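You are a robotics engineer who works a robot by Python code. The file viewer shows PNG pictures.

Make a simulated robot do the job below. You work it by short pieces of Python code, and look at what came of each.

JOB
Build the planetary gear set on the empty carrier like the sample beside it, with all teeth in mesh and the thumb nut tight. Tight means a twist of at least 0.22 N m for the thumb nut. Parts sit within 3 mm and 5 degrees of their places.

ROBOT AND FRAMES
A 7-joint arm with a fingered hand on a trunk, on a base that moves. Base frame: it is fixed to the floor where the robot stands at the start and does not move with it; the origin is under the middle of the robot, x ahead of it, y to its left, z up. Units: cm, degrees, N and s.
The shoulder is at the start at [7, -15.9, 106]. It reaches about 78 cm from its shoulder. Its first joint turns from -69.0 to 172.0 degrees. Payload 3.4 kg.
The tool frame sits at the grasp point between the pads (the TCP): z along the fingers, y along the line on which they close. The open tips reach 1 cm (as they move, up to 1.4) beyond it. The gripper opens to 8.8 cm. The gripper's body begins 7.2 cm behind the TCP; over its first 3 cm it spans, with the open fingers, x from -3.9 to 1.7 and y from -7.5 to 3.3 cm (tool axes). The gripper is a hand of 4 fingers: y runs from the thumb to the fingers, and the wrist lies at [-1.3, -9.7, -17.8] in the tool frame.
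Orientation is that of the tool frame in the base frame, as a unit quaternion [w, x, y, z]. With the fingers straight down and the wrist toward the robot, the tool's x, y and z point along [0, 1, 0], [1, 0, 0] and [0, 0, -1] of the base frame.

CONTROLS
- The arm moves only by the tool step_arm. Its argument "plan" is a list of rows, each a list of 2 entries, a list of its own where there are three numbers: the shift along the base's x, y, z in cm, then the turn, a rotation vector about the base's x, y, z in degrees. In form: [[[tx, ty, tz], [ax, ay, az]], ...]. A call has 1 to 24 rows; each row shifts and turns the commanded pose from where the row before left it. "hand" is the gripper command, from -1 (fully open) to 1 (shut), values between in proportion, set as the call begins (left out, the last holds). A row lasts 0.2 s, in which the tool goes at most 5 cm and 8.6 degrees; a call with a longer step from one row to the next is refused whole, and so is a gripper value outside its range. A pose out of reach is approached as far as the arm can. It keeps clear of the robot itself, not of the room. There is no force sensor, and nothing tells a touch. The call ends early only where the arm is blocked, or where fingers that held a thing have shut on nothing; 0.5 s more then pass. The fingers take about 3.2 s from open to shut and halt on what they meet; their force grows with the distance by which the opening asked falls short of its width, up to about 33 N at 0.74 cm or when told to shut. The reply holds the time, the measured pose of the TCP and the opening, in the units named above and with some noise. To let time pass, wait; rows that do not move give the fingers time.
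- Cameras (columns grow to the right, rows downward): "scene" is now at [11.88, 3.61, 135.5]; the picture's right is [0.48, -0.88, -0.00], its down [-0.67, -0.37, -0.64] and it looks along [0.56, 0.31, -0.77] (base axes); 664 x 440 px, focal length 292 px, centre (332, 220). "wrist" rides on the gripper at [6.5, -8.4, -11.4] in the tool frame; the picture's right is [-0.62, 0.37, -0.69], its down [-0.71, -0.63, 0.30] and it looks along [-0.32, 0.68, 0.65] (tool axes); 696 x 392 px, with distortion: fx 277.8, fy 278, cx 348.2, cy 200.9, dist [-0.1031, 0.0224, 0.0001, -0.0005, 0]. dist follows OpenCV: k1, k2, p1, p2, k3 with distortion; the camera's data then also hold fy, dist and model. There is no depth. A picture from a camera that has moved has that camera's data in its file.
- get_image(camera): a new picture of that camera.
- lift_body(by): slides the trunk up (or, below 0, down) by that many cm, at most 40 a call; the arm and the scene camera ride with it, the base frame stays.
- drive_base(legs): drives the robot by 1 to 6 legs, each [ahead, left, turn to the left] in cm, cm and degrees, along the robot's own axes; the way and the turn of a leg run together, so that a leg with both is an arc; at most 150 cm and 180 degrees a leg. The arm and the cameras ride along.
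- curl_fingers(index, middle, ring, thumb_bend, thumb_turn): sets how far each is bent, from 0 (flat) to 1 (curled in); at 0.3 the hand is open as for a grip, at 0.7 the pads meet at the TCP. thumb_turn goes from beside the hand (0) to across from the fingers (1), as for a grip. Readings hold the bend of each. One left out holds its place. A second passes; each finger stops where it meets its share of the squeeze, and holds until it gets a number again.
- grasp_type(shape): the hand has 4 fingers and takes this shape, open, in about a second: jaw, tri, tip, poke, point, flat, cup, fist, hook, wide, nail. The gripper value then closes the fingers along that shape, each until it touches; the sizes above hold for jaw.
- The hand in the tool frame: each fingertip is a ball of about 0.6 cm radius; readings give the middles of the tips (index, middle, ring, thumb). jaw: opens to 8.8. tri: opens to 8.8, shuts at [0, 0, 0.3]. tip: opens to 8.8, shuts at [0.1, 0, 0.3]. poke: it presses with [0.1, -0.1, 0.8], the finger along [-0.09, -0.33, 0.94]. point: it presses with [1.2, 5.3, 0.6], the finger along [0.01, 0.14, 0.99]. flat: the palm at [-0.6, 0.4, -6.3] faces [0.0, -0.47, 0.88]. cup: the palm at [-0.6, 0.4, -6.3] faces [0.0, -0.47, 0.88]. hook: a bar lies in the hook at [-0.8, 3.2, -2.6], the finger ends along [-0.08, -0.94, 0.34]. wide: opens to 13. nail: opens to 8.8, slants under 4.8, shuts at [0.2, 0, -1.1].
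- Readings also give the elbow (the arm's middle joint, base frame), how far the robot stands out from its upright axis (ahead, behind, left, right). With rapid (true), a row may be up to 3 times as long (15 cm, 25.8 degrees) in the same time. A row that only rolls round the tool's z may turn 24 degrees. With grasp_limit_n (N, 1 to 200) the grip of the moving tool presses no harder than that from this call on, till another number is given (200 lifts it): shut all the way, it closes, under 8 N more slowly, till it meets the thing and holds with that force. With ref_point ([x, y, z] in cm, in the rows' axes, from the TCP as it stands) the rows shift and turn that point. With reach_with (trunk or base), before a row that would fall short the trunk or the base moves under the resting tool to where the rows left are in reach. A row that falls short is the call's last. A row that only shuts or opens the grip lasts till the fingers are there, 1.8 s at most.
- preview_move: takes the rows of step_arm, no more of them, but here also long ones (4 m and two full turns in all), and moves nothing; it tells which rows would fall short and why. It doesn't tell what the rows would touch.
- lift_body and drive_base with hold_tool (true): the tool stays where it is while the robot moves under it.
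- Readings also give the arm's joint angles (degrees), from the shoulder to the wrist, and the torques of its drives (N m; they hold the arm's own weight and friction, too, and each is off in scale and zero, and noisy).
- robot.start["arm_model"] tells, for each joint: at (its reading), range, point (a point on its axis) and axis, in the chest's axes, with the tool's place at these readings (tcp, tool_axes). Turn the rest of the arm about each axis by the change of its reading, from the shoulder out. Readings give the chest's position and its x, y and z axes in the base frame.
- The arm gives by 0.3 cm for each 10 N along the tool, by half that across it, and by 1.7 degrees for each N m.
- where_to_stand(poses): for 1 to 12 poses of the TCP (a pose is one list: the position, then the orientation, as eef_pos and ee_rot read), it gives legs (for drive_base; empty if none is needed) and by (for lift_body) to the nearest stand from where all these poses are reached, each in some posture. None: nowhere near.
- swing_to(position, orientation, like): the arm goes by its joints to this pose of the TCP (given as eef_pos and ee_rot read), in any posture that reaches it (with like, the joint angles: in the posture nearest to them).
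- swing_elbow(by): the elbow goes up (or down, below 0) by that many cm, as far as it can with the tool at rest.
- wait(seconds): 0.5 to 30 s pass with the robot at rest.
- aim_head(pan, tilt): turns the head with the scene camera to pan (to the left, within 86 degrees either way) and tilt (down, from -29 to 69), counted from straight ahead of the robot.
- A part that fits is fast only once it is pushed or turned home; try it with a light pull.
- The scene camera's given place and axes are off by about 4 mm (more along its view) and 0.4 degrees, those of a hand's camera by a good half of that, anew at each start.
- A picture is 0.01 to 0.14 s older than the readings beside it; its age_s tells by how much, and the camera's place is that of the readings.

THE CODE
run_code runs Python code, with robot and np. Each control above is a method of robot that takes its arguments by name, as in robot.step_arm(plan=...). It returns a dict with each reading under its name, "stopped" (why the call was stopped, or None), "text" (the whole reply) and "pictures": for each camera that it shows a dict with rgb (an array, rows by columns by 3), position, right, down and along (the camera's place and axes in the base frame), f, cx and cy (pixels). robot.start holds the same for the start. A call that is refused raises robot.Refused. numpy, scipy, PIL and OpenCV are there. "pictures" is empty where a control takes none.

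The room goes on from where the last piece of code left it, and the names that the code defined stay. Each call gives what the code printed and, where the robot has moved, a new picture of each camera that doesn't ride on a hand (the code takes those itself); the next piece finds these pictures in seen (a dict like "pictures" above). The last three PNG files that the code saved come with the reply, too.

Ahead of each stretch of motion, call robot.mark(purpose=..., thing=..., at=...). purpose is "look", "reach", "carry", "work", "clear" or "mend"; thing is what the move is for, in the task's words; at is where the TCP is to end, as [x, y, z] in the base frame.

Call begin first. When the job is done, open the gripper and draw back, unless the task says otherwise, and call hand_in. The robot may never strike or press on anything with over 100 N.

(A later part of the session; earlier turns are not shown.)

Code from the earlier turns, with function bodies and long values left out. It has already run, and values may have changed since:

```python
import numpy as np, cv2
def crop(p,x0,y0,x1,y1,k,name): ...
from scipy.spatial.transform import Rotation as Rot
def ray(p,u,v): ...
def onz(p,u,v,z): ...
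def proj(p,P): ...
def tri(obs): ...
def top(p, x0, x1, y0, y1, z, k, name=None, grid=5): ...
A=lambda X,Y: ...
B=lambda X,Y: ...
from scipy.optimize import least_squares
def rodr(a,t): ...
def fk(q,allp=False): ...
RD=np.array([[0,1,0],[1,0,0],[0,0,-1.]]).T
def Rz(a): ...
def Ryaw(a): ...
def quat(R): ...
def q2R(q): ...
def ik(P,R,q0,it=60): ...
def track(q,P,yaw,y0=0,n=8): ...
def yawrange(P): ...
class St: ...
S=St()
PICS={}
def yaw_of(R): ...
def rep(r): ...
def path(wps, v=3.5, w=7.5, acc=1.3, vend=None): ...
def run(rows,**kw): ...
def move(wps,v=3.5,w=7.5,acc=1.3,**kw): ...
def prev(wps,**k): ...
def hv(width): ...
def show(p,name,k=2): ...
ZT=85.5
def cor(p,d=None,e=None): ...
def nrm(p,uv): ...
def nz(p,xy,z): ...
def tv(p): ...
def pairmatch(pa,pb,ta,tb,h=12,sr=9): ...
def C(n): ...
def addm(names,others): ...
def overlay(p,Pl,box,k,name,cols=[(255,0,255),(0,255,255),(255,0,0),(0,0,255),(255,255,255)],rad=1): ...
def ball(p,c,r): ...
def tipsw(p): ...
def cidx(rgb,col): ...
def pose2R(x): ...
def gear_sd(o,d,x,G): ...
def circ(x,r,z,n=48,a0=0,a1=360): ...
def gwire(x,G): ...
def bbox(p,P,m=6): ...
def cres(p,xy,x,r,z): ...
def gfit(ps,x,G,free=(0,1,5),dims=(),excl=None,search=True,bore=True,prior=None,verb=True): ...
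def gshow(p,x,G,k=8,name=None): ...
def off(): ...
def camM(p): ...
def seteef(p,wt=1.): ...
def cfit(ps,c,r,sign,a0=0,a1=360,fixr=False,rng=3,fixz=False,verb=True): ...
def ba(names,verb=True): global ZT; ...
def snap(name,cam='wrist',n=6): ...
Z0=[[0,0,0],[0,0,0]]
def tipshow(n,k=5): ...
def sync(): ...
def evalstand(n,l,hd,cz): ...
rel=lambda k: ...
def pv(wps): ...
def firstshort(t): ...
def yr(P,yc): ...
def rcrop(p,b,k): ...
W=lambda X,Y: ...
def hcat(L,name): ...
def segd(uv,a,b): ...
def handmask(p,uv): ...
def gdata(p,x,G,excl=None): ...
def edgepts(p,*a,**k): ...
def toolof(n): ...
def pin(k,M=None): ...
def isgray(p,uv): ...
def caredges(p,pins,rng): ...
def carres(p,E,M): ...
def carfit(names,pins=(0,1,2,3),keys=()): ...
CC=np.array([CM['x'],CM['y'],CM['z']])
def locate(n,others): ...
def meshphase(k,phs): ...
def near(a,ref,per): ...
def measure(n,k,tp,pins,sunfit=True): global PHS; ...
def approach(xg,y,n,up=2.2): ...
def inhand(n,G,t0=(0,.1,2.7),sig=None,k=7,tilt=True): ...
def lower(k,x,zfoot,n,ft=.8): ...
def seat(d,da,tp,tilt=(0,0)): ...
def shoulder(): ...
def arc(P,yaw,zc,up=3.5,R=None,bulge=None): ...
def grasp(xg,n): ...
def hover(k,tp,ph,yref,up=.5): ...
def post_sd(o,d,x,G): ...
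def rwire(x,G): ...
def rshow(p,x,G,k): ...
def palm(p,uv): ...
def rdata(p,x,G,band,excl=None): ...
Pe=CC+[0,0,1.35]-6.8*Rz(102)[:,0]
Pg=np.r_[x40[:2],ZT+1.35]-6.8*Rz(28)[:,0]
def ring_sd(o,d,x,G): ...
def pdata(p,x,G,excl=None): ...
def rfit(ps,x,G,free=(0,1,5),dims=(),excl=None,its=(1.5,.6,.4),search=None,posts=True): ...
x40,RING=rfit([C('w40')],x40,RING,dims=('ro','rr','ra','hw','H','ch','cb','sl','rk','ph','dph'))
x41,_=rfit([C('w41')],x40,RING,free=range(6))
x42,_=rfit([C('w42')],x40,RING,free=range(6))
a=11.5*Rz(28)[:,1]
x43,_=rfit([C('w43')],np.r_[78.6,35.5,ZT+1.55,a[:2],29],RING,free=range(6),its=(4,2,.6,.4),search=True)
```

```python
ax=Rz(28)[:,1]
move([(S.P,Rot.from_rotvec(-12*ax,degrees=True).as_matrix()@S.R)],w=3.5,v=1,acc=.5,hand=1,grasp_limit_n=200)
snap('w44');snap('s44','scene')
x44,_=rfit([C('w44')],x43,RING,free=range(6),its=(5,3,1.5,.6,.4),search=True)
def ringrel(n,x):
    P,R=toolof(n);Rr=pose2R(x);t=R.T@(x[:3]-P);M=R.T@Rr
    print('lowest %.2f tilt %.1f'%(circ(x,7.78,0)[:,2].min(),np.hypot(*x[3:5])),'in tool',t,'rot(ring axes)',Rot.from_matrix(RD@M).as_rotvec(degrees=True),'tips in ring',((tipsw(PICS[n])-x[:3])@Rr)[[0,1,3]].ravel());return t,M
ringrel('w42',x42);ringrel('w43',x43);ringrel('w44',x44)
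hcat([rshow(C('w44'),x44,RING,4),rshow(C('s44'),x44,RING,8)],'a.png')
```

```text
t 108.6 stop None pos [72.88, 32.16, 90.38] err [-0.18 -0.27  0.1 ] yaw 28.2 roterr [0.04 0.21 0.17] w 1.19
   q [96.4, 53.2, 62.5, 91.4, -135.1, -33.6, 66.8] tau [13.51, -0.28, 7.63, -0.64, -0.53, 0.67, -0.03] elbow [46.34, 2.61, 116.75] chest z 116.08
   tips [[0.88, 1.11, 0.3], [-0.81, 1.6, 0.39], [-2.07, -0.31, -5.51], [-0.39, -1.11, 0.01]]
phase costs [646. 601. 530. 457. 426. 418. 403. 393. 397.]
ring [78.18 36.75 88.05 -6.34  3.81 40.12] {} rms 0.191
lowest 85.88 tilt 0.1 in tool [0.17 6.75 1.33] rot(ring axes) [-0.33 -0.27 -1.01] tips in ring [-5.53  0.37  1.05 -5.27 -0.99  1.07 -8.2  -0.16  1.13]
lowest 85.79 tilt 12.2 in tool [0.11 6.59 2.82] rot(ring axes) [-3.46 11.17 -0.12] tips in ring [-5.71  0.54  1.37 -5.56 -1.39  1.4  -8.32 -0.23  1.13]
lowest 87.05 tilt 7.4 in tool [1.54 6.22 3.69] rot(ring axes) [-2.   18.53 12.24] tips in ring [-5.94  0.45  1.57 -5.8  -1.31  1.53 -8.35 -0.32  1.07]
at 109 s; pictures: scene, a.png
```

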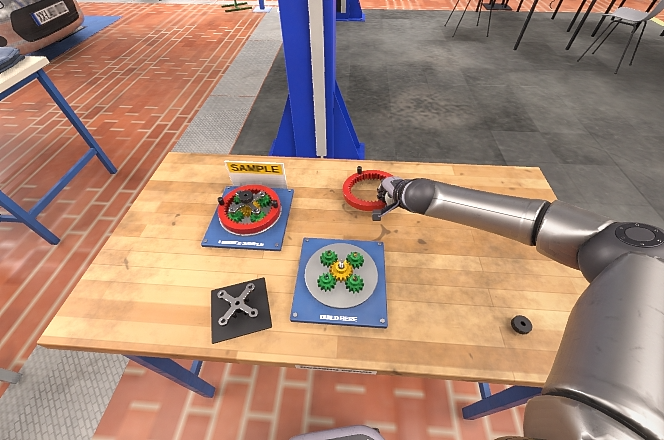

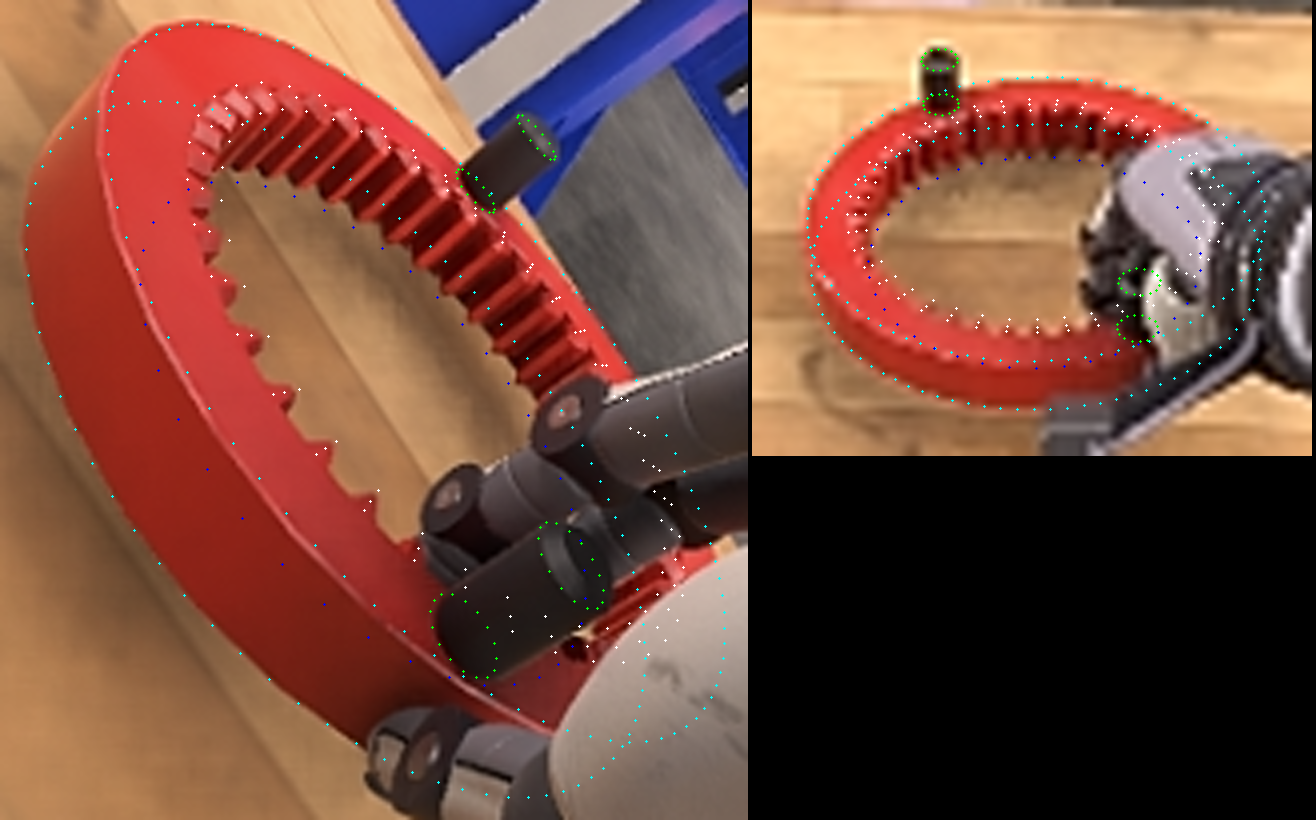

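```python
move([(S.P+[0,0,.3],Rot.from_rotvec([-x44[3],-x44[4],0],degrees=True).as_matrix()@S.R)],w=3,v=1,acc=.4)
def ringnow(n,tM,its=(3,1.5,.6,.4),**k):
    P,R=toolof(n);Rr=R@tM[1];z=Rr[:,2];rv=np.cross([0,0,1],z);rv*=np.degrees(np.arcsin(min(1,np.linalg.norm(rv))))/(np.linalg.norm(rv)+1e-9)
    M=Rot.from_rotvec(rv,degrees=True).as_matrix().T@Rr
    x,_=rfit([C(n)],np.r_[P+R@tM[0],rv[:2],np.degrees(np.arctan2(M[1,0],M[0,0]))],RING,free=range(6),its=its,**k);return x,ringrel(n,x)
tM=ringrel('w44',x44)
snap('w45');snap('s45','scene');x45,tM=ringnow('w45',tM)
hcat([rshow(C('w45'),x45,RING,4),rshow(C('s45'),x45,RING,8)],'a.png')
```

```text
t 110.3 stop None pos [73.03, 32.24, 90.54] err [-0.03 -0.19 -0.04] yaw 27.5 roterr [0.44 0.64 0.04] w 1.22
   q [91.3, 57.2, 67.1, 93.9, -148.2, -29.5, 77.4] tau [12.76, 0.2, 7.82, -0.13, -0.77, 0.54, -0.14] elbow [45.32, 0.6, 115.39] chest z 116.08
   tips [[0.61, 1.35, 0.39], [-0.89, 0.7, 0.06], [-2.07, -0.31, -5.51], [1.28, -1.15, 0.01]]
lowest 87.05 tilt 7.4 in tool [1.54 6.22 3.69] rot(ring axes) [-2.   18.53 12.24] tips in ring [-5.94  0.45  1.57 -5.8  -1.31  1.53 -8.35 -0.32  1.07]
ring [79.47 32.21 88.86  0.31  4.09 19.74] {} rms 0.139
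lowest 88.30 tilt 4.1 in tool [-3.19  4.94  3.12] rot(ring axes) [-3.88 21.24 -8.16] tips in ring [-4.86  3.05  1.37 -5.35  1.46  1.38 -7.4   3.36  0.84]
at 110 s; pictures: scene, a.png
```

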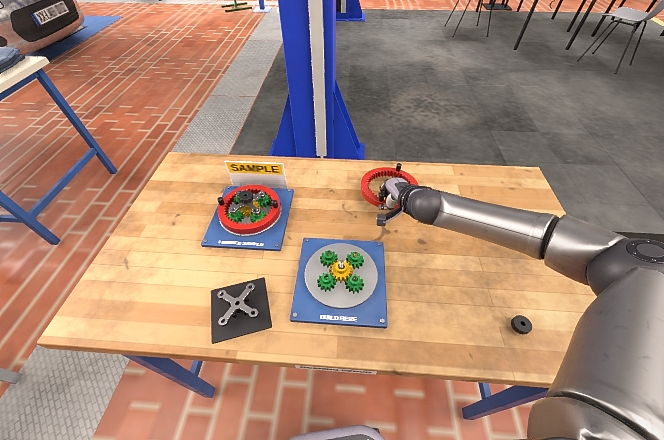

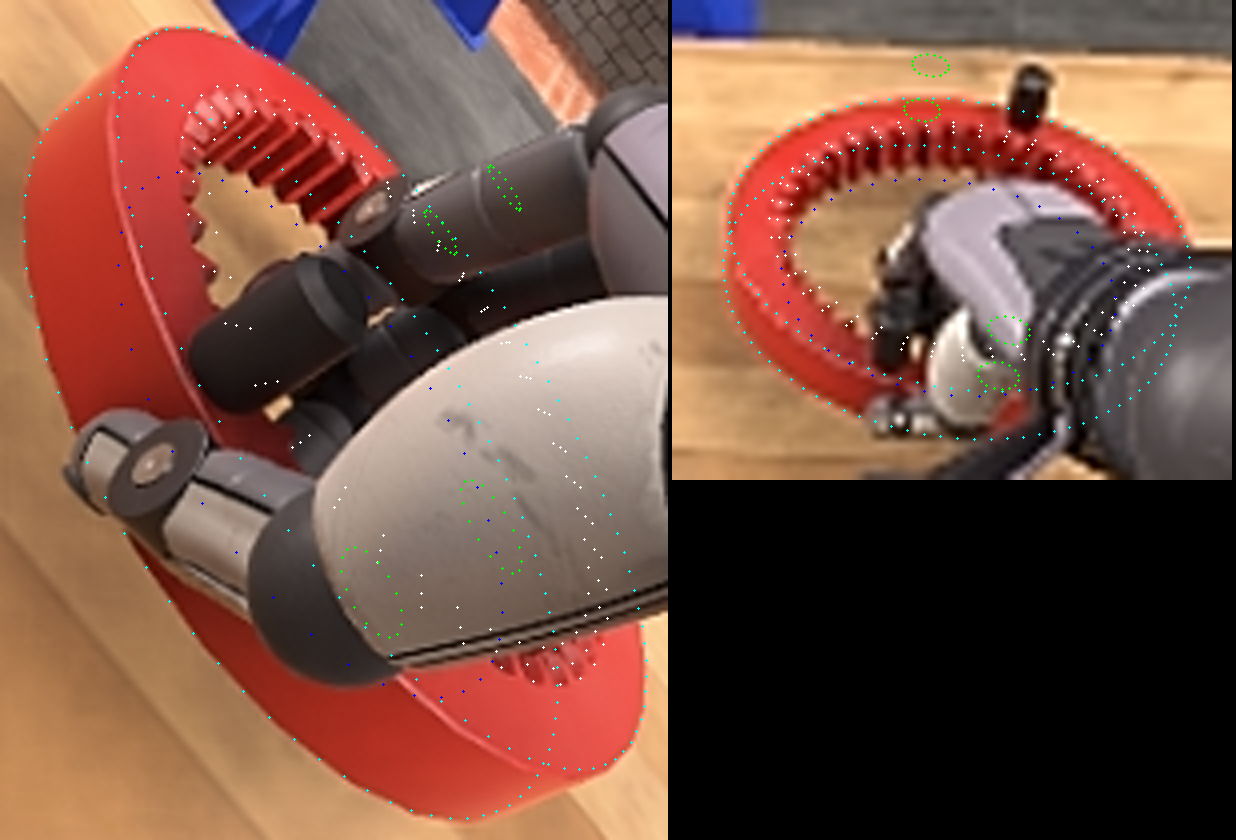

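```python
print(S.r['bend'])
tM=(tM[0],tM[1]@Rz(-27))
x45,tM=ringnow('w45',tM,its=(1,.6,.4),posts=False)
rep(robot.wait(seconds=1.5));print(S.r['bend'])
snap('w46');snap('s46','scene');x46,tM=ringnow('w46',tM,posts=False)
hcat([rshow(C('w46'),x46,RING,4),rshow(C('s46'),x46,RING,8)],'a.png')
```

```text
[0.62, 0.71, 1.0, 0.63, 0.93]
ring [79.47 32.21 88.86  0.31  4.09 -7.26] {} rms 0.139
lowest 88.30 tilt 4.1 in tool [-3.19  4.94  3.12] rot(ring axes) [ -8.85  20.04 -34.83] tips in ring [-5.71  0.51  1.37 -5.43 -1.13  1.38 -8.12 -0.36  0.84]
t 111.8 stop None pos [73.11, 32.25, 90.67] err [ 0.05 -0.18  0.09] yaw 27.8 roterr [0.17 0.23 0.22] w 0.71
   q [91.3, 57.4, 67.3, 94.1, -148.8, -29.7, 77.4] tau [11.83, 0.36, 6.75, 0.05, -0.42, 0.33, 0.06] elbow [45.32, 0.6, 115.39] chest z 116.02
   tips [[0.7, 0.09, 0.01], [-0.39, 1.36, 0.46], [-2.07, -0.31, -5.51], [-1.98, -0.4, -0.57]]
[0.72, 0.61, 1.0, 0.64, 1.0]
ring [ 74.7   33.56  92.43 -65.6  -10.9   -6.56] {} rms 0.608
lowest 85.29 tilt 66.5 in tool [ 0.52  2.46 -1.01] rot(ring axes) [-75.72  16.   -19.57] tips in ring [-2.24  0.83 -0.99 -0.64  1.14 -1.57 -1.63 -0.34 -3.44]
at 112 s; pictures: scene, a.png
```

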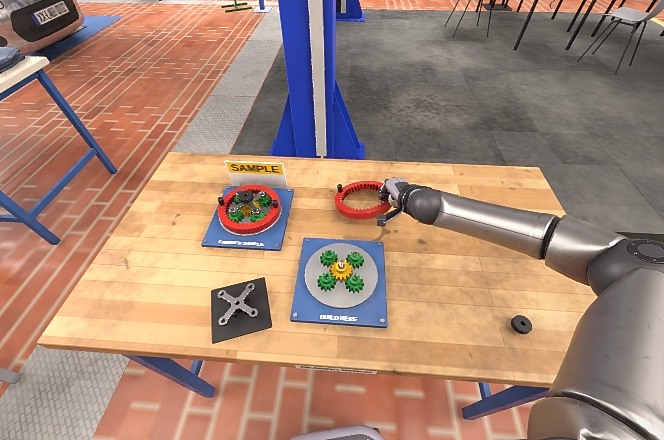

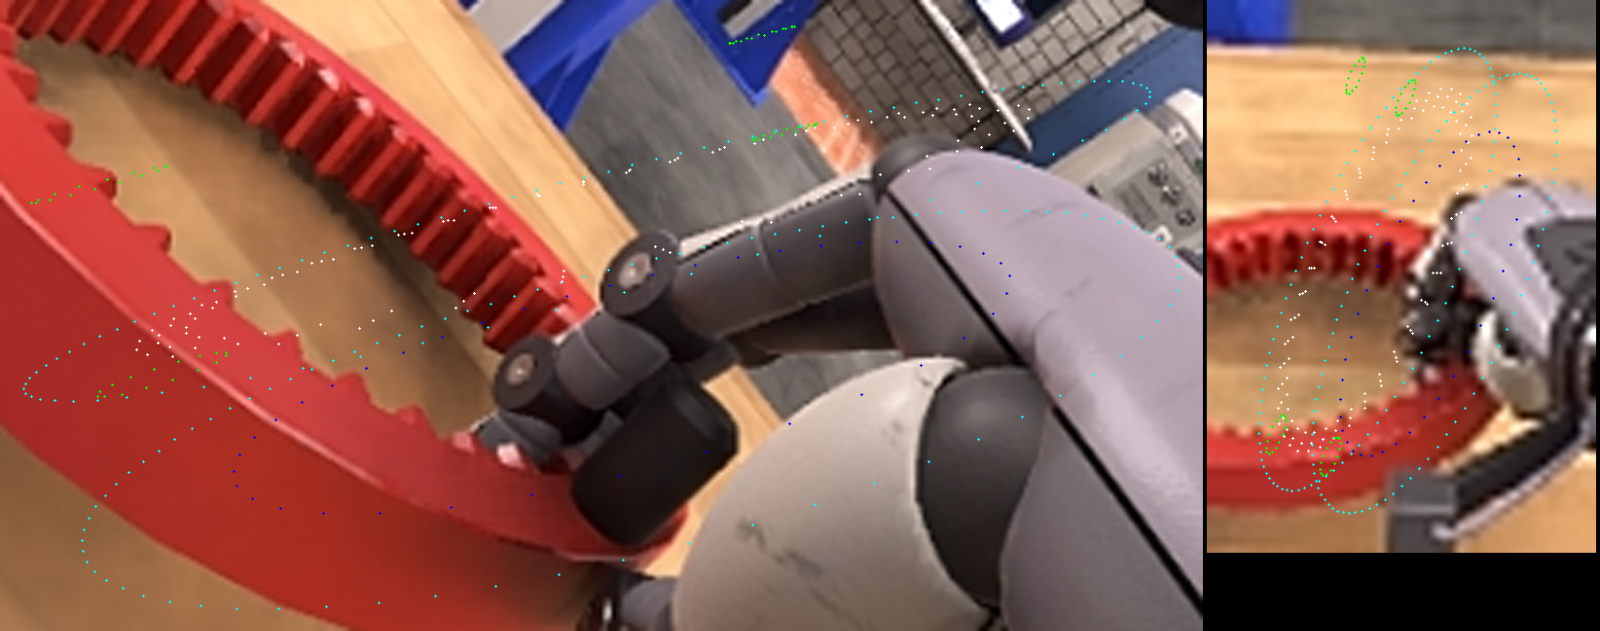

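```python
q=C('s46');c=onz(q,363.5,199,ZT+2.6);print(c)
P=np.array(S.r['eef_pos']);a=np.degrees(np.arctan2(*(c-P)[1::-1]));print(a)
t=11*Rz(a)[:,1]
x46,_=rfit([C('w46')],np.r_[c[:2],ZT+1.6,t[:2],a],RING,free=range(6),its=(5,3,1.5,.6,.4),search=True,posts=False)
tM=ringrel('w46',x46)
hcat([rshow(C('w46'),x46,RING,4),rshow(q,x46,RING,8)],'a.png')
print(robot.preview_move(plan=[Z0])['text'],tipsw(PICS['w46']))
```

```text
[74.53 38.12 88.54]
76.38895266905378
phase costs [550. 577. 581. 551. 482. 397. 363. 409. 491.]
ring [ 74.22  37.95  87.86 -11.99   9.9   78.28] {} rms 0.193
lowest 85.78 tilt 15.5 in tool [4.28 2.52 4.12] rot(ring axes) [ 4.88 34.87 49.41] tips in ring [-5.74  0.59  1.5  -5.71 -1.14  1.62 -8.22 -0.66  1.26]
every row is in reach
fingertips at the last pose, as now bent (base frame): [[72.7, 32.9, 90.7], [74.5, 32.6, 90.5], [72.4, 29.1, 95.6], [73.5, 30.2, 90.8]] [[72.86 32.91 90.74]
 [74.56 32.59 90.63]
 [72.49 29.15 95.65]
 [73.57 30.22 90.94]]
at 112 s; pictures: scene, a.png
```

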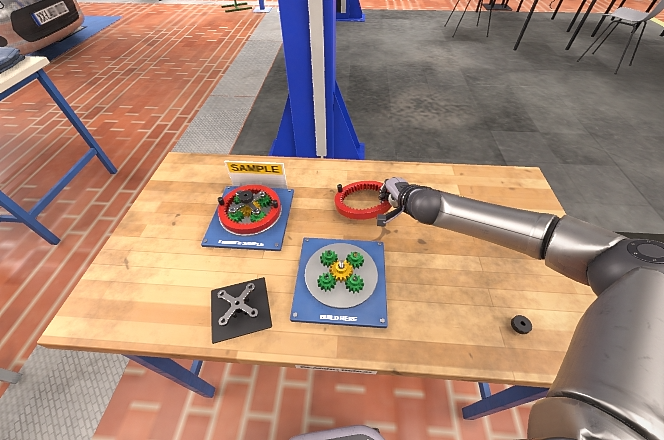

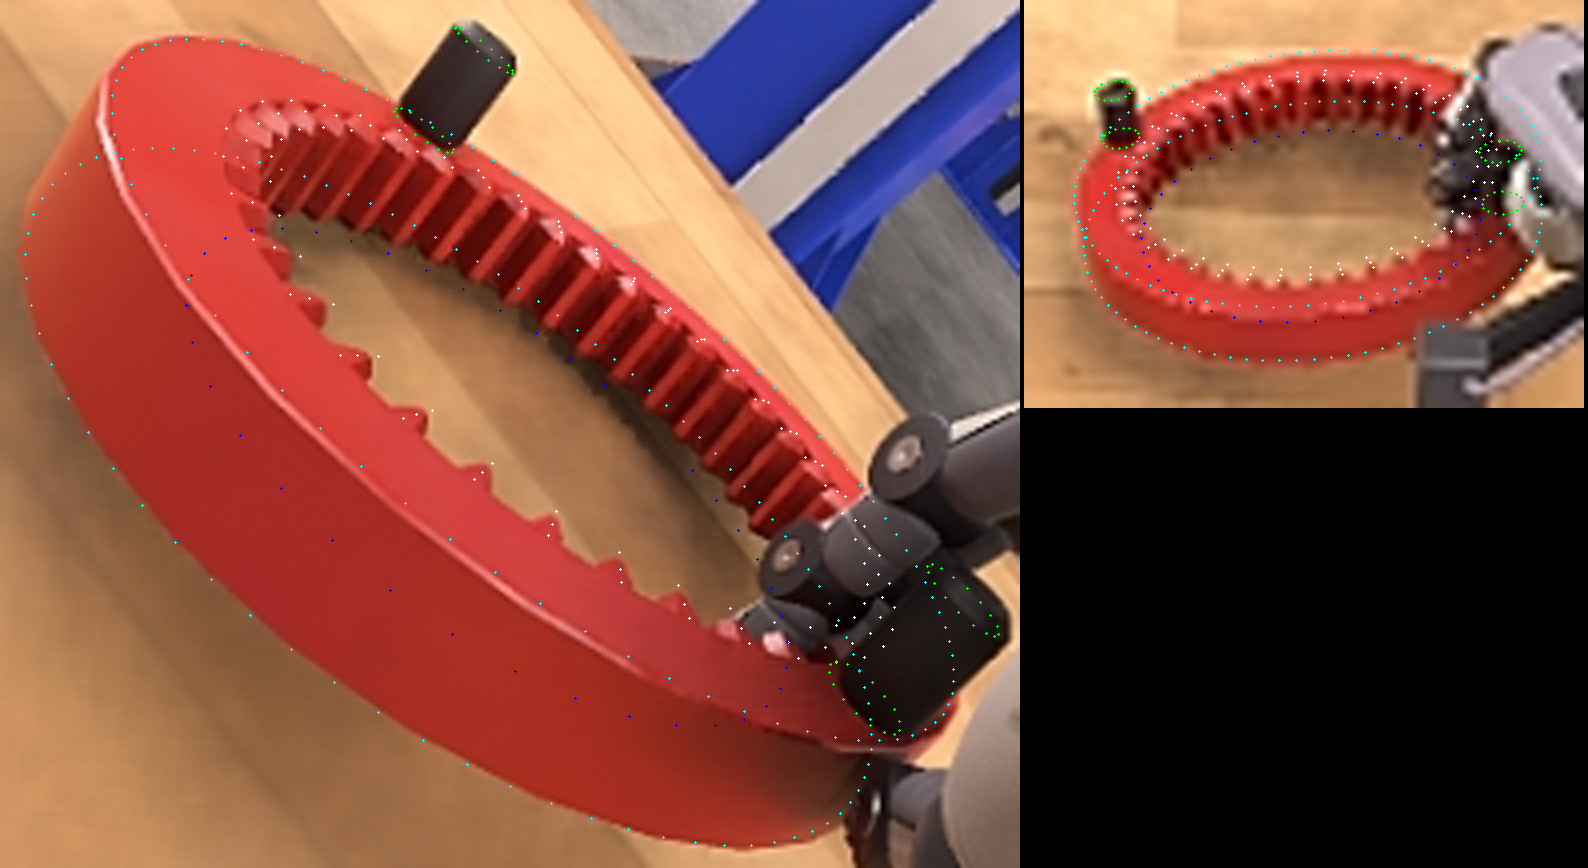

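```python
robot.mark(purpose='mend',thing='ring gear',at=[72.8,32.0,87.45])
Rm=Rot.from_rotvec(.4*Rot.from_matrix(Ryaw(28)@S.R.T).as_rotvec()).as_matrix()@S.R
move([(S.P+[-.35,-.5,-3.2],Rm)],v=1.3,w=4,acc=.7)
run([Z0],hand=hv(3.8))
snap('w47');snap('s47','scene');show(PICS['w47'],'a.png')
x47,_=rfit([C('w47')],[74.2,38,ZT,0,0,78],RING,its=(6,3,1.5,.6,.4),search=True)
hcat([rshow(C('w47'),x47,RING,4),rshow(C('s47'),x47,RING,8)],'b.png')
```

```text
t 113.1 stop None pos [72.6, 31.71, 87.57] err [-0.11 -0.22  0.19] yaw 27.9 roterr [ 0.72 -0.27  0.17] w 0.56
   q [92.9, 53.4, 62.0, 89.6, -137.7, -29.1, 70.1] tau [10.48, 0.47, 4.63, -0.85, -0.18, -0.28, -0.13] elbow [46.58, 2.41, 115.71] chest z 116.01
   tips [[0.49, -0.07, -0.02], [-0.56, 1.36, 0.35], [-2.07, -0.31, -5.51], [-2.16, -0.55, -0.44]]
t 114.8 stop None pos [72.54, 31.72, 87.4] err [-0.17 -0.21  0.02] yaw 27.8 roterr [0.13 0.09 0.05] w 3.11
   q [93.2, 53.0, 61.5, 89.2, -136.5, -29.3, 69.3] tau [12.63, -0.41, 5.84, -0.46, -0.18, 0.31, -0.1] elbow [46.65, 2.58, 115.42] chest z 116.0
   tips [[0.7, 1.39, 0.06], [-0.76, 2.5, 0.17], [-2.08, -0.56, -4.88], [0.17, -1.28, 0.01]]
phase costs [971. 916. 757. 545. 355. 347. 522. 734. 910.]
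ring [75.86 37.76 85.94  0.    0.   74.52] {} rms 0.178
at 115 s; pictures: scene, a.png, b.png
```

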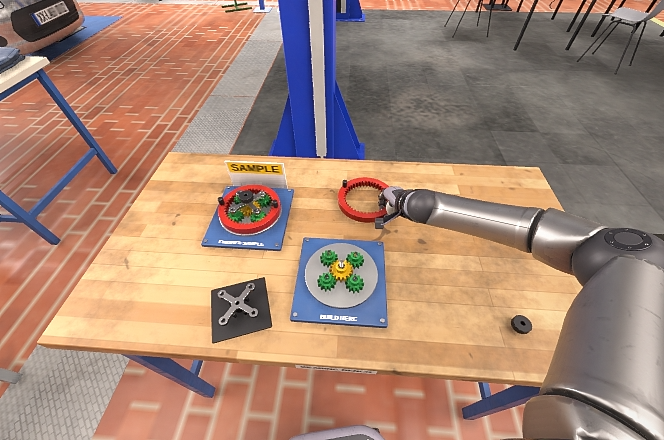

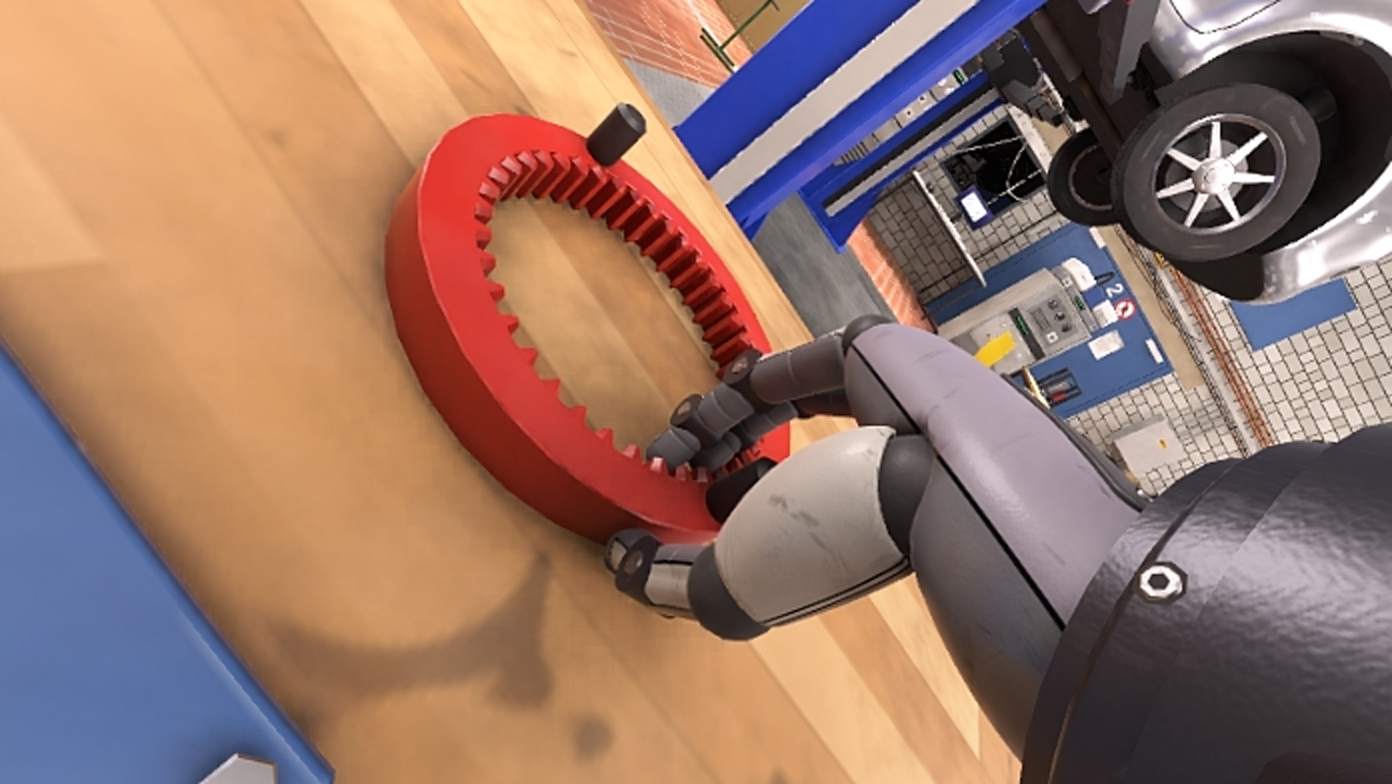

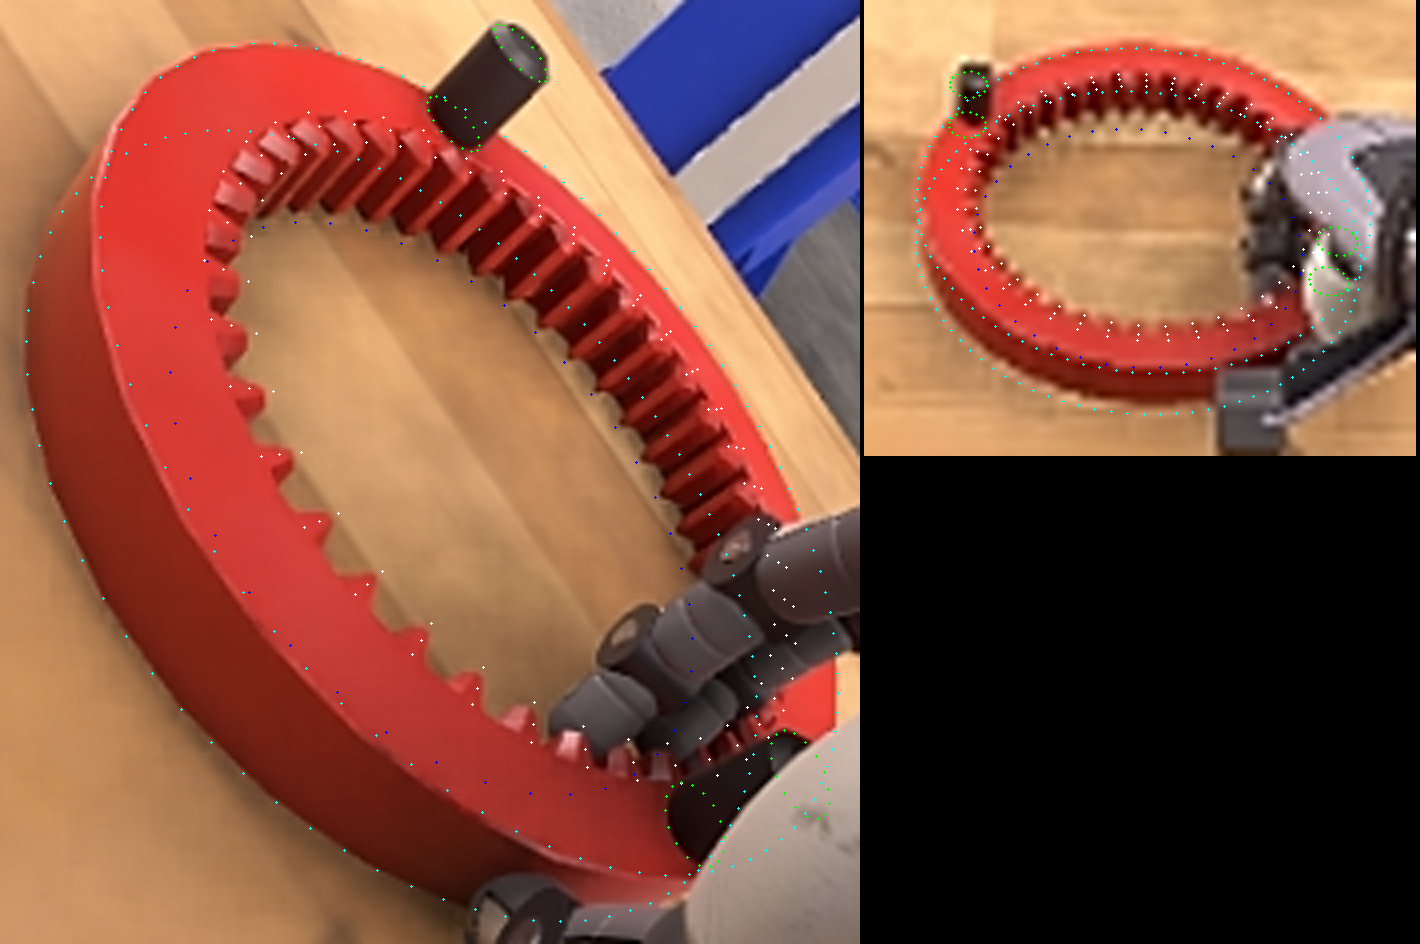

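```python
yg=x47[5]-85.5;Pg=np.r_[x47[:2],ZT+1.45]
W=[(S.P+[0,0,3.2],S.R)]
R1=Rot.from_rotvec(.2*Rot.from_matrix(Ryaw(yg)@S.R.T).as_rotvec()).as_matrix()@S.R
W+=[(np.r_[S.P[:2]+.15*(Pg-S.P)[:2],92],R1),(np.r_[Pg[:2]+[.1,.15],91.5],Ryaw(yg))]
t=pv(W+[(Pg,yg),(Pg+[0,0,9],yg),(CC+[0,0,8],16.6),(CC+[0,0,1.4],16.6)]);print(t)
if t.startswith('every'):
    robot.mark(purpose='mend',thing='ring gear',at=list(Pg))
    move(W,v=2,acc=.9,hand=-1)
    snap('w48');snap('s48','scene');show(PICS['w48'],'a.png');print(S.r['bend'])
    x48,_=rfit([C('w48')],x47,RING)
    crop(PICS['s48'],310,140,430,235,8,'b.png')
```

```text
every row is in reach
t 117.2 stop None pos [75.87, 37.69, 91.48] err [-0.09 -0.22 -0.02] yaw -10.9 roterr [0.19 0.31 0.11] w 8.73
   q [94.2, 25.5, 67.2, 60.7, -114.0, -63.9, 82.3] tau [13.78, -0.57, 4.27, -1.17, -0.24, 0.06, -0.17] elbow [48.63, 15.9, 117.2] chest z 116.06
   tips [[0.81, 4.88, 0.21], [-0.72, 4.97, 0.24], [-2.15, -0.57, -4.75], [0.05, -5.02, 0.16]]
[0.3, 0.3, 0.95, 0.3, 0.97]
ring [76.93 37.6  85.94  0.    0.   76.33] {} rms 0.342
at 117 s; pictures: scene, a.png, b.png
```

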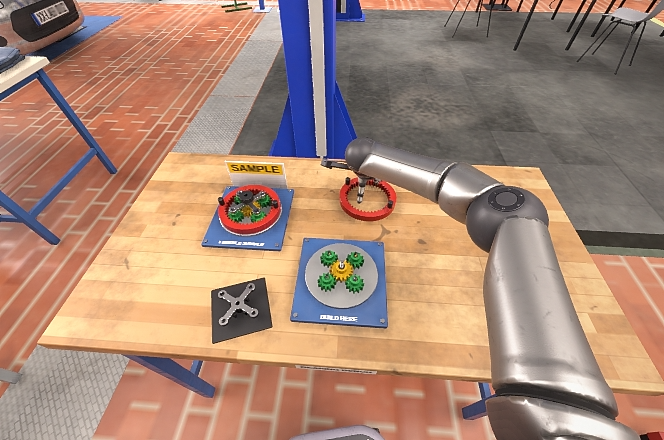

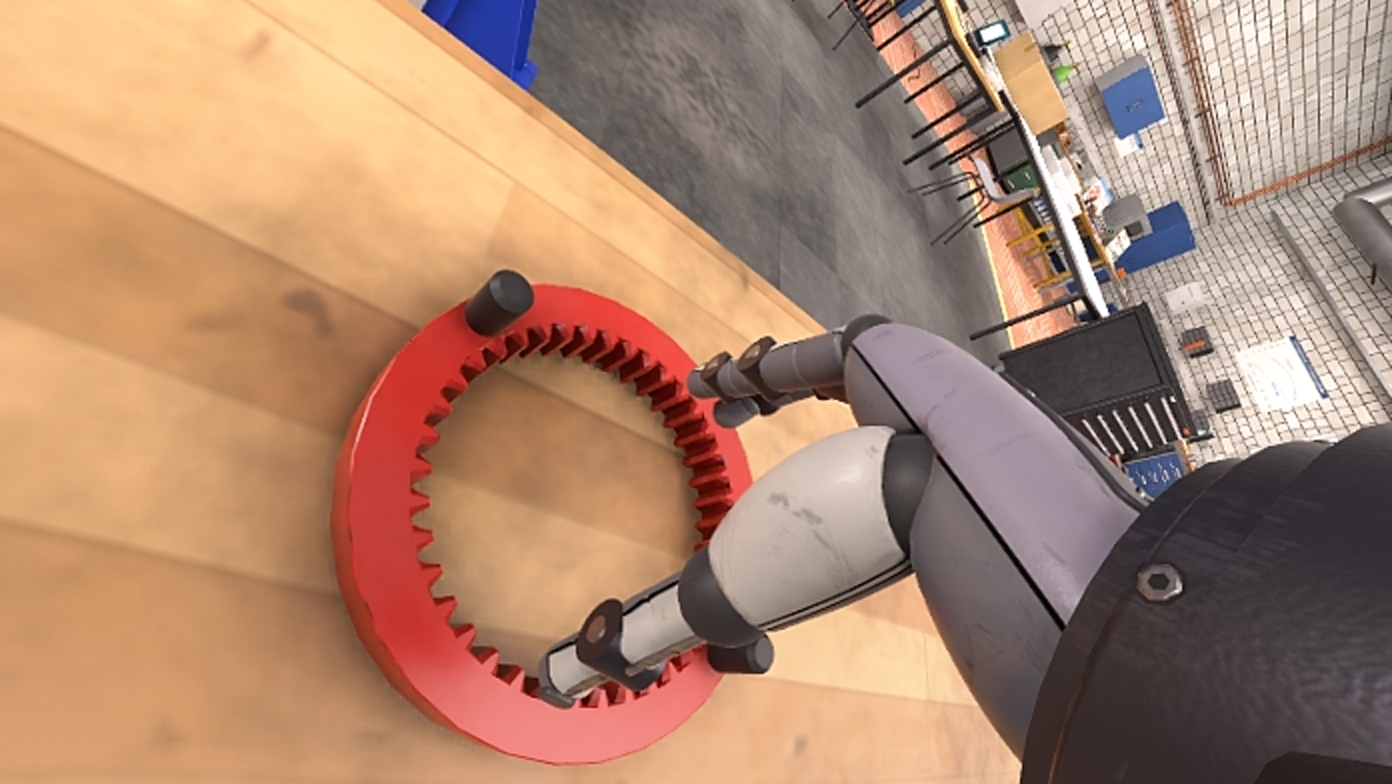

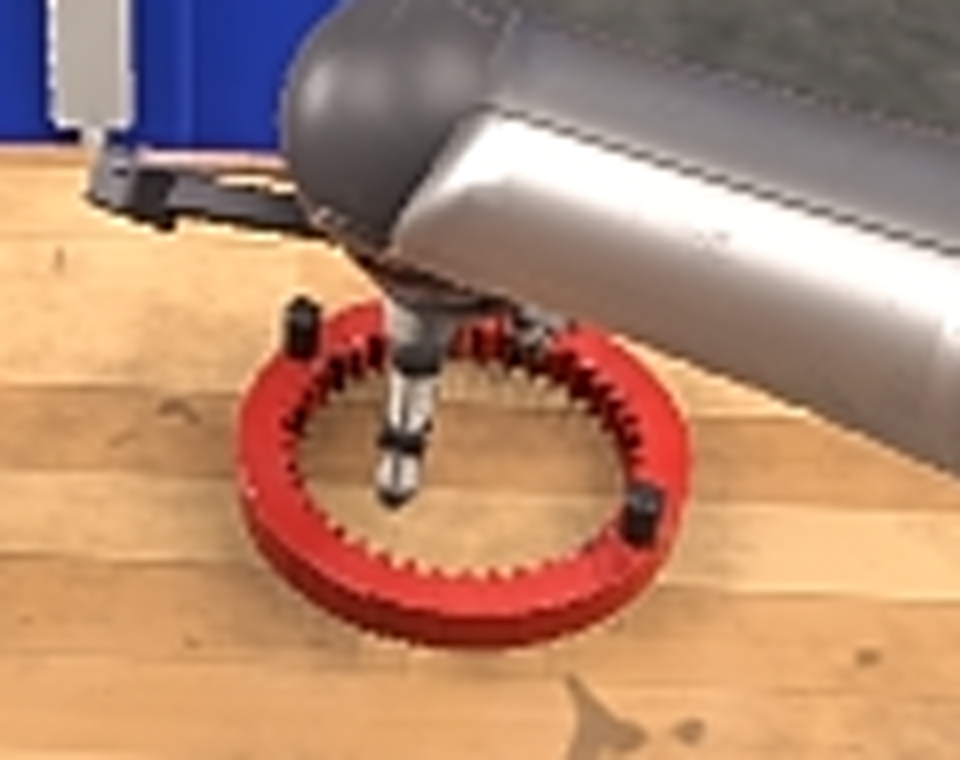

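```python
p=C('w48');a=onz(p,513/2,290/2,ZT+4.0);b=onz(p,762/2,654/2,ZT+4.0);print(a,b,np.degrees(np.arctan2(*(a-b)[1::-1])))
x48,_=rfit([p],np.r_[(a+b)[:2]/2,ZT,0,0,np.degrees(np.arctan2(*(a-b)[1::-1]))],RING,its=(3,1.5,.6,.4),search=True)
rfit([p],x48,RING,free=range(6))
hcat([rshow(p,x48,RING,4)],'a.png')
```

```text
[79.69 44.09 89.94] [74.19 30.98 89.94] 67.23431741159898
phase costs [2529. 2432. 2188. 1864. 1604. 1574. 1838. 2198. 2481.]
ring [76.93 37.6  85.94  0.    0.   67.38] {} rms 0.301
ring [77.13 37.6  85.49  1.72 -1.95 67.73] {} rms 0.356
at 117 s; pictures: a.png
```

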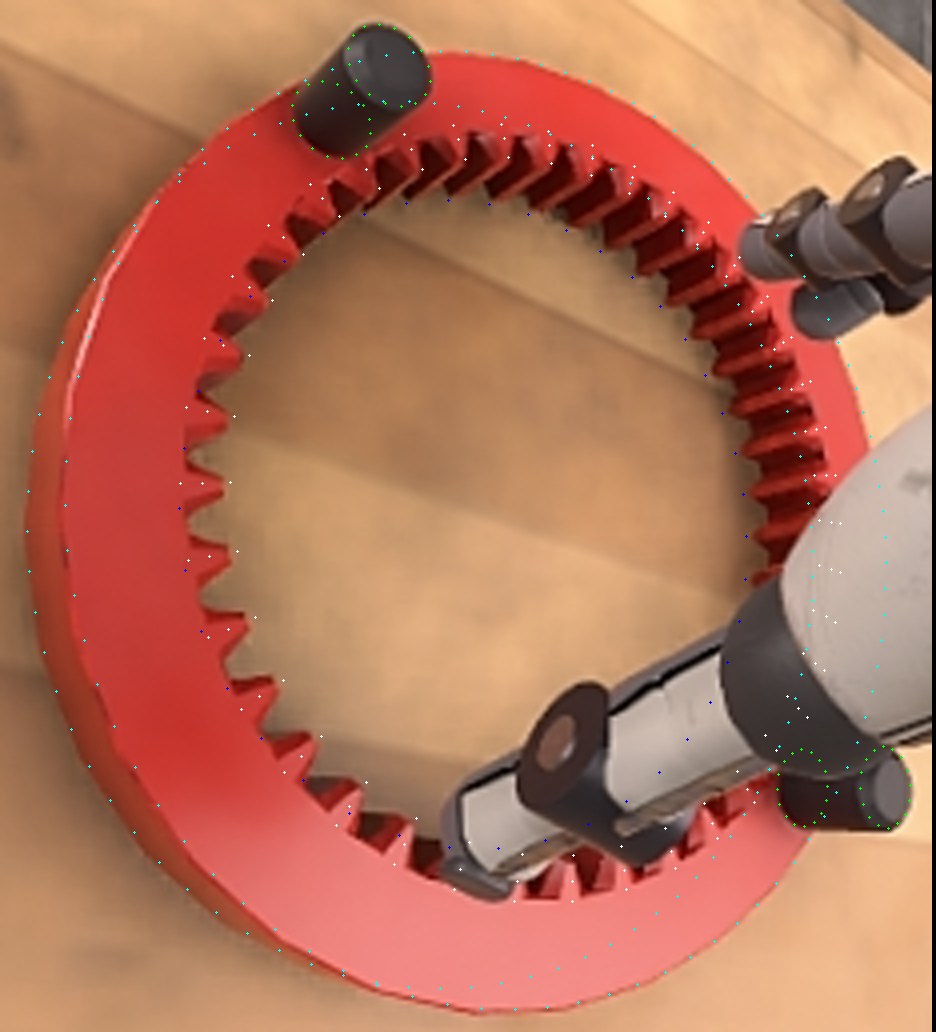

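```python
_cidx=cidx
def cidx(rgb,col):
    if col!='r':return _cidx(rgb,col)
    r,g,b=[rgb[...,i].astype(float)+3 for i in range(3)]
    return np.clip(((r-g-1.3*abs(g-b))/(r+10)-.08)/.27,0,1)
def palm(p,uv):
    if p['cam']!='wrist':return np.zeros(len(uv),bool)
    t=proj(p,tipsw(p));m=np.zeros(p['rgb'].shape[:2],np.uint8)
    cv2.fillPoly(m,[np.array([t[0]+[-13,-5],t[0]+[2,-20],[372,165],[430,152],[460,160],[696,300],[696,392],[500,392],[380,325],t[3]+[45,22],t[3]+[0,20],t[3]+[-16,0],t[3]+[0,-18],t[3]+[15,-38 if t[3][1]>310 else -18],[345,272],[365,240],t[1]+[0,13],t[1]+[-13,0]],np.int32)],1)
    return m[uv[:,1].astype(int),uv[:,0].astype(int)]>0
x48,RING=rfit([p],x48,RING,dims=('ro','rr','ra','hw','ch','cb','sl'),its=(.6,.4))
rfit([p],x48,RING,free=range(6))
yg=x48[5]-85.5;Pg=np.r_[x48[:2],ZT+1.4]
t=pv([(Pg+[0,0,2.5],yg),(Pg,yg),(Pg+[0,0,9],yg)]);print(t)
if t.startswith('every'):
    o=.9*off();move([(Pg+[0,0,2.3]-o,yg),(Pg-o,yg)],v=1.2,acc=.6,hand=hv(7.9))
    snap('w49')
    rep(robot.curl_fingers(index=.24,middle=.24,thumb_bend=.24));print(S.r['bend'])
    snap('w50');snap('s50','scene')
    hcat([PICS[n]['rgb'][60:,170:450].repeat(3,0).repeat(3,1) for n in('w49','w50')],'a.png');crop(PICS['s50'],310,140,430,235,8,'b.png')
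    x50,_=rfit([C('w50')],x48,RING,free=range(6));tM=ringrel('w50',x50)
```

```text
ring [76.9  37.61 85.94  0.    0.   67.32] {'ro': 7.793, 'rr': 6.371, 'ra': 5.696, 'hw': 0.31, 'ch': 0.215, 'cb': 0.711, 'sl': 0.69} rms 0.100
ring [76.9  37.61 85.94  0.24 -0.03 67.33] {} rms 0.098
every row is in reach
t 118.9 stop None pos [76.89, 37.52, 87.51] err [-0.08 -0.29  0.15] yaw -17.8 roterr [0.53 0.24 0.36] w 8.01
   q [88.7, 19.0, 65.6, 48.8, -113.1, -62.5, 86.3] tau [14.34, -0.29, 3.14, -1.02, -0.33, 0.11, -0.13] elbow [48.02, 19.24, 114.3] chest z 116.06
   tips [[0.67, 4.59, 0.31], [-0.72, 4.56, 0.33], [-2.05, -0.59, -4.59], [0.06, -4.7, 0.15]]
t 120.6 stop None pos [77.09, 37.61, 87.43] err [ 0.12 -0.2   0.07] yaw -18.1 roterr [ 0.2  -0.28  0.04] w 8.63
   q [88.8, 19.1, 65.2, 49.4, -113.8, -62.5, 87.4] tau [14.8, -0.09, 3.57, -0.79, -0.07, 0.1, -0.18] elbow [48.13, 18.88, 114.04] chest z 116.06
   tips [[0.61, 5.21, 0.09], [-1.08, 5.54, 0.28], [-2.05, -0.59, -4.59], [-1.62, -4.61, -0.11]]
[0.27, 0.26, 0.95, 0.32, 1.0]
ring [77.12 36.69 86.02 -0.25  0.62 67.14] {} rms 0.200
lowest 85.93 tilt 0.7 in tool [-0.87  0.31  1.4 ] rot(ring axes) [-0.05  1.1  85.27] tips in ring [ 1.86 -4.74  1.39  0.21 -5.21  1.18 -1.17  4.86  1.44]
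at 121 s; pictures: scene, a.png, b.png
```

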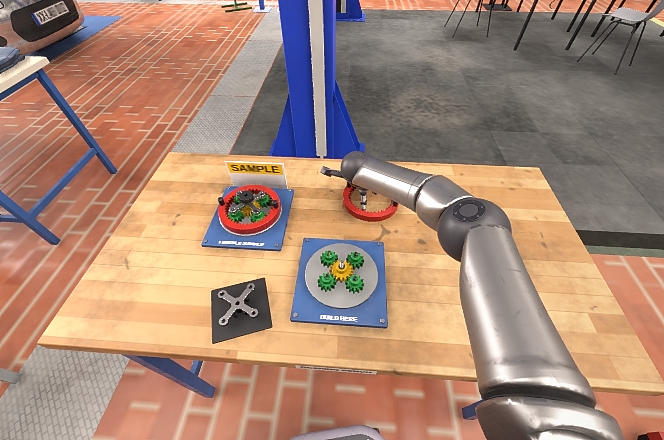

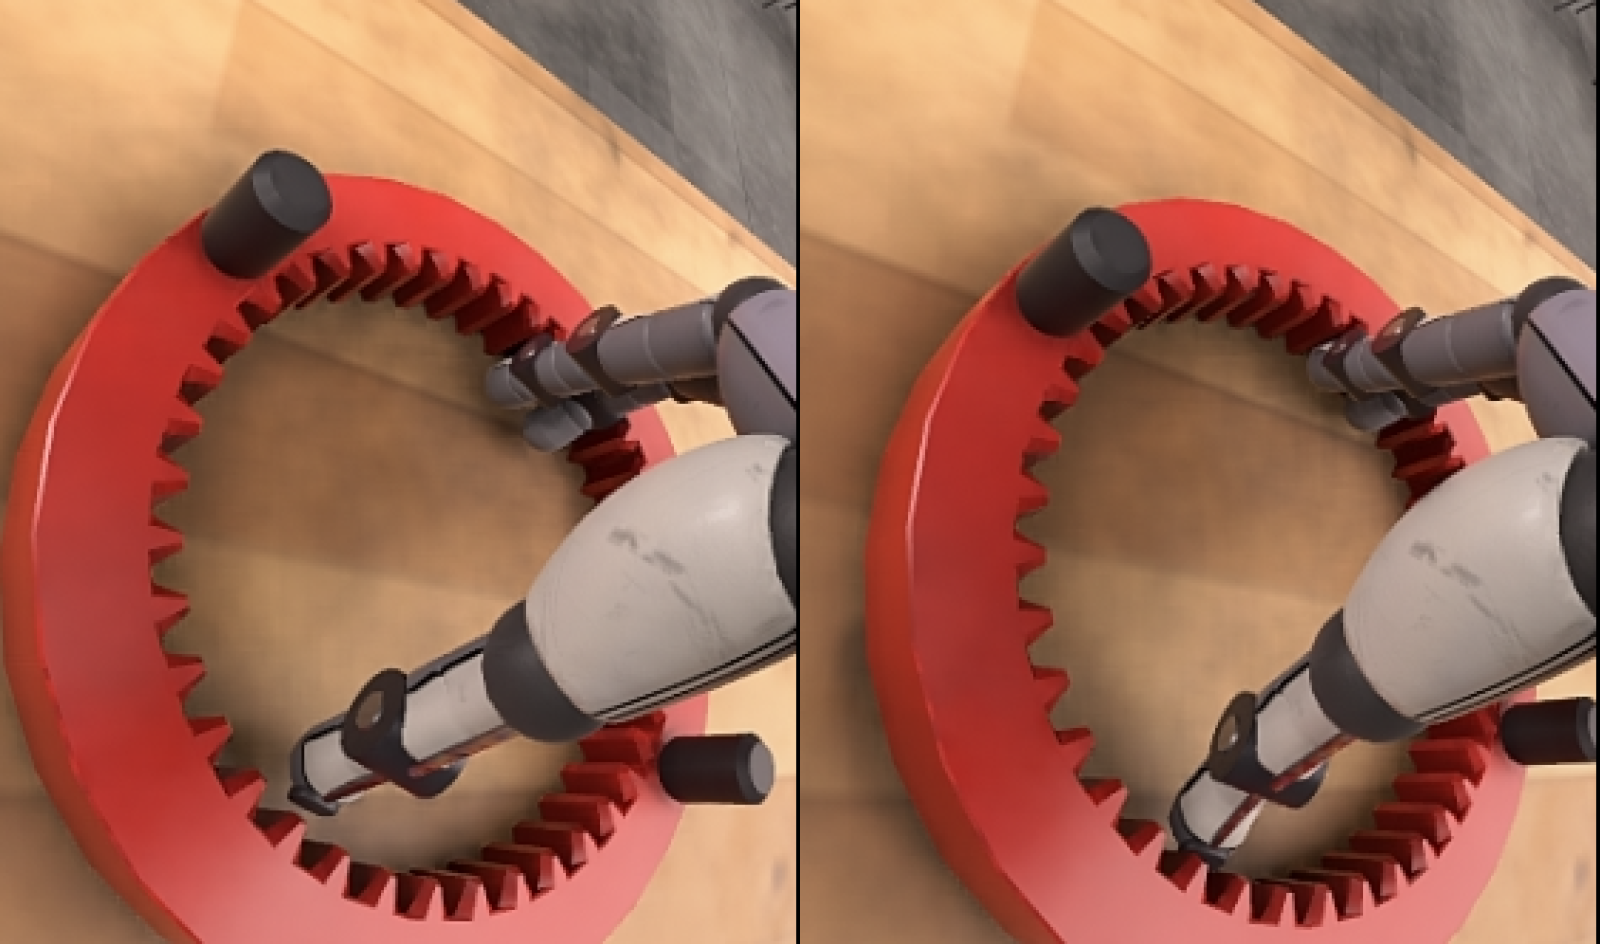

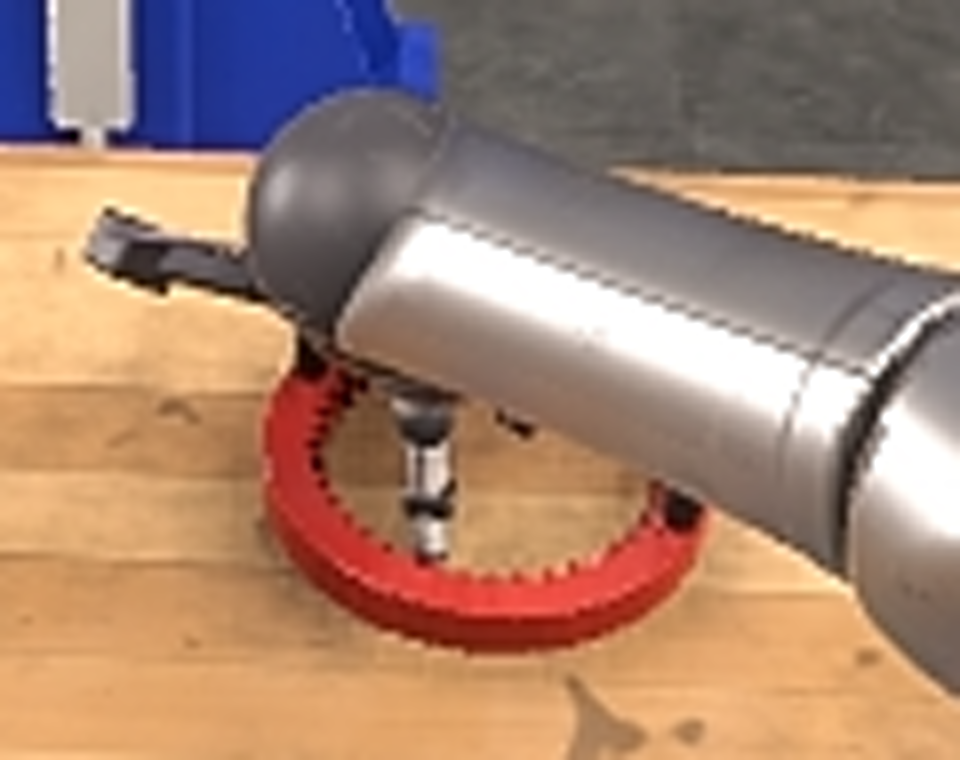

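```python
robot.mark(purpose='carry',thing='ring gear',at=list(CC+[0,0,1.4]))
move([(S.P+[0,0,2],None)],v=.7,acc=.35);print(S.r['bend'])
snap('w51');x51,tM=ringnow('w51',tM)
hcat([rshow(C('w51'),x51,RING,3)],'a.png')
```

```text
t 122.1 stop None pos [76.89, 37.82, 89.36] err [-0.08  0.01 -0.  ] yaw -18.0 roterr [0.51 0.08 0.2 ] w 8.73
   q [91.3, 20.1, 65.3, 51.6, -112.3, -64.3, 86.5] tau [17.64, 0.48, 3.61, -1.51, -0.77, 0.07, -0.1] elbow [47.89, 18.51, 115.49] chest z 116.11
   tips [[0.61, 5.21, 0.09], [-1.08, 5.54, 0.28], [-2.05, -0.59, -4.59], [-1.55, -4.7, -0.09]]
[0.27, 0.27, 0.95, 0.32, 1.0]
ring [76.82 36.86 87.95 -2.37  2.   67.39] {} rms 0.205
lowest 87.53 tilt 3.1 in tool [-0.95  0.24  1.4 ] rot(ring axes) [-1.99  3.23 85.33] tips in ring [ 1.87 -4.81  1.48  0.23 -5.28  1.2  -1.09  4.89  1.37]
at 122 s; pictures: scene, a.png
```

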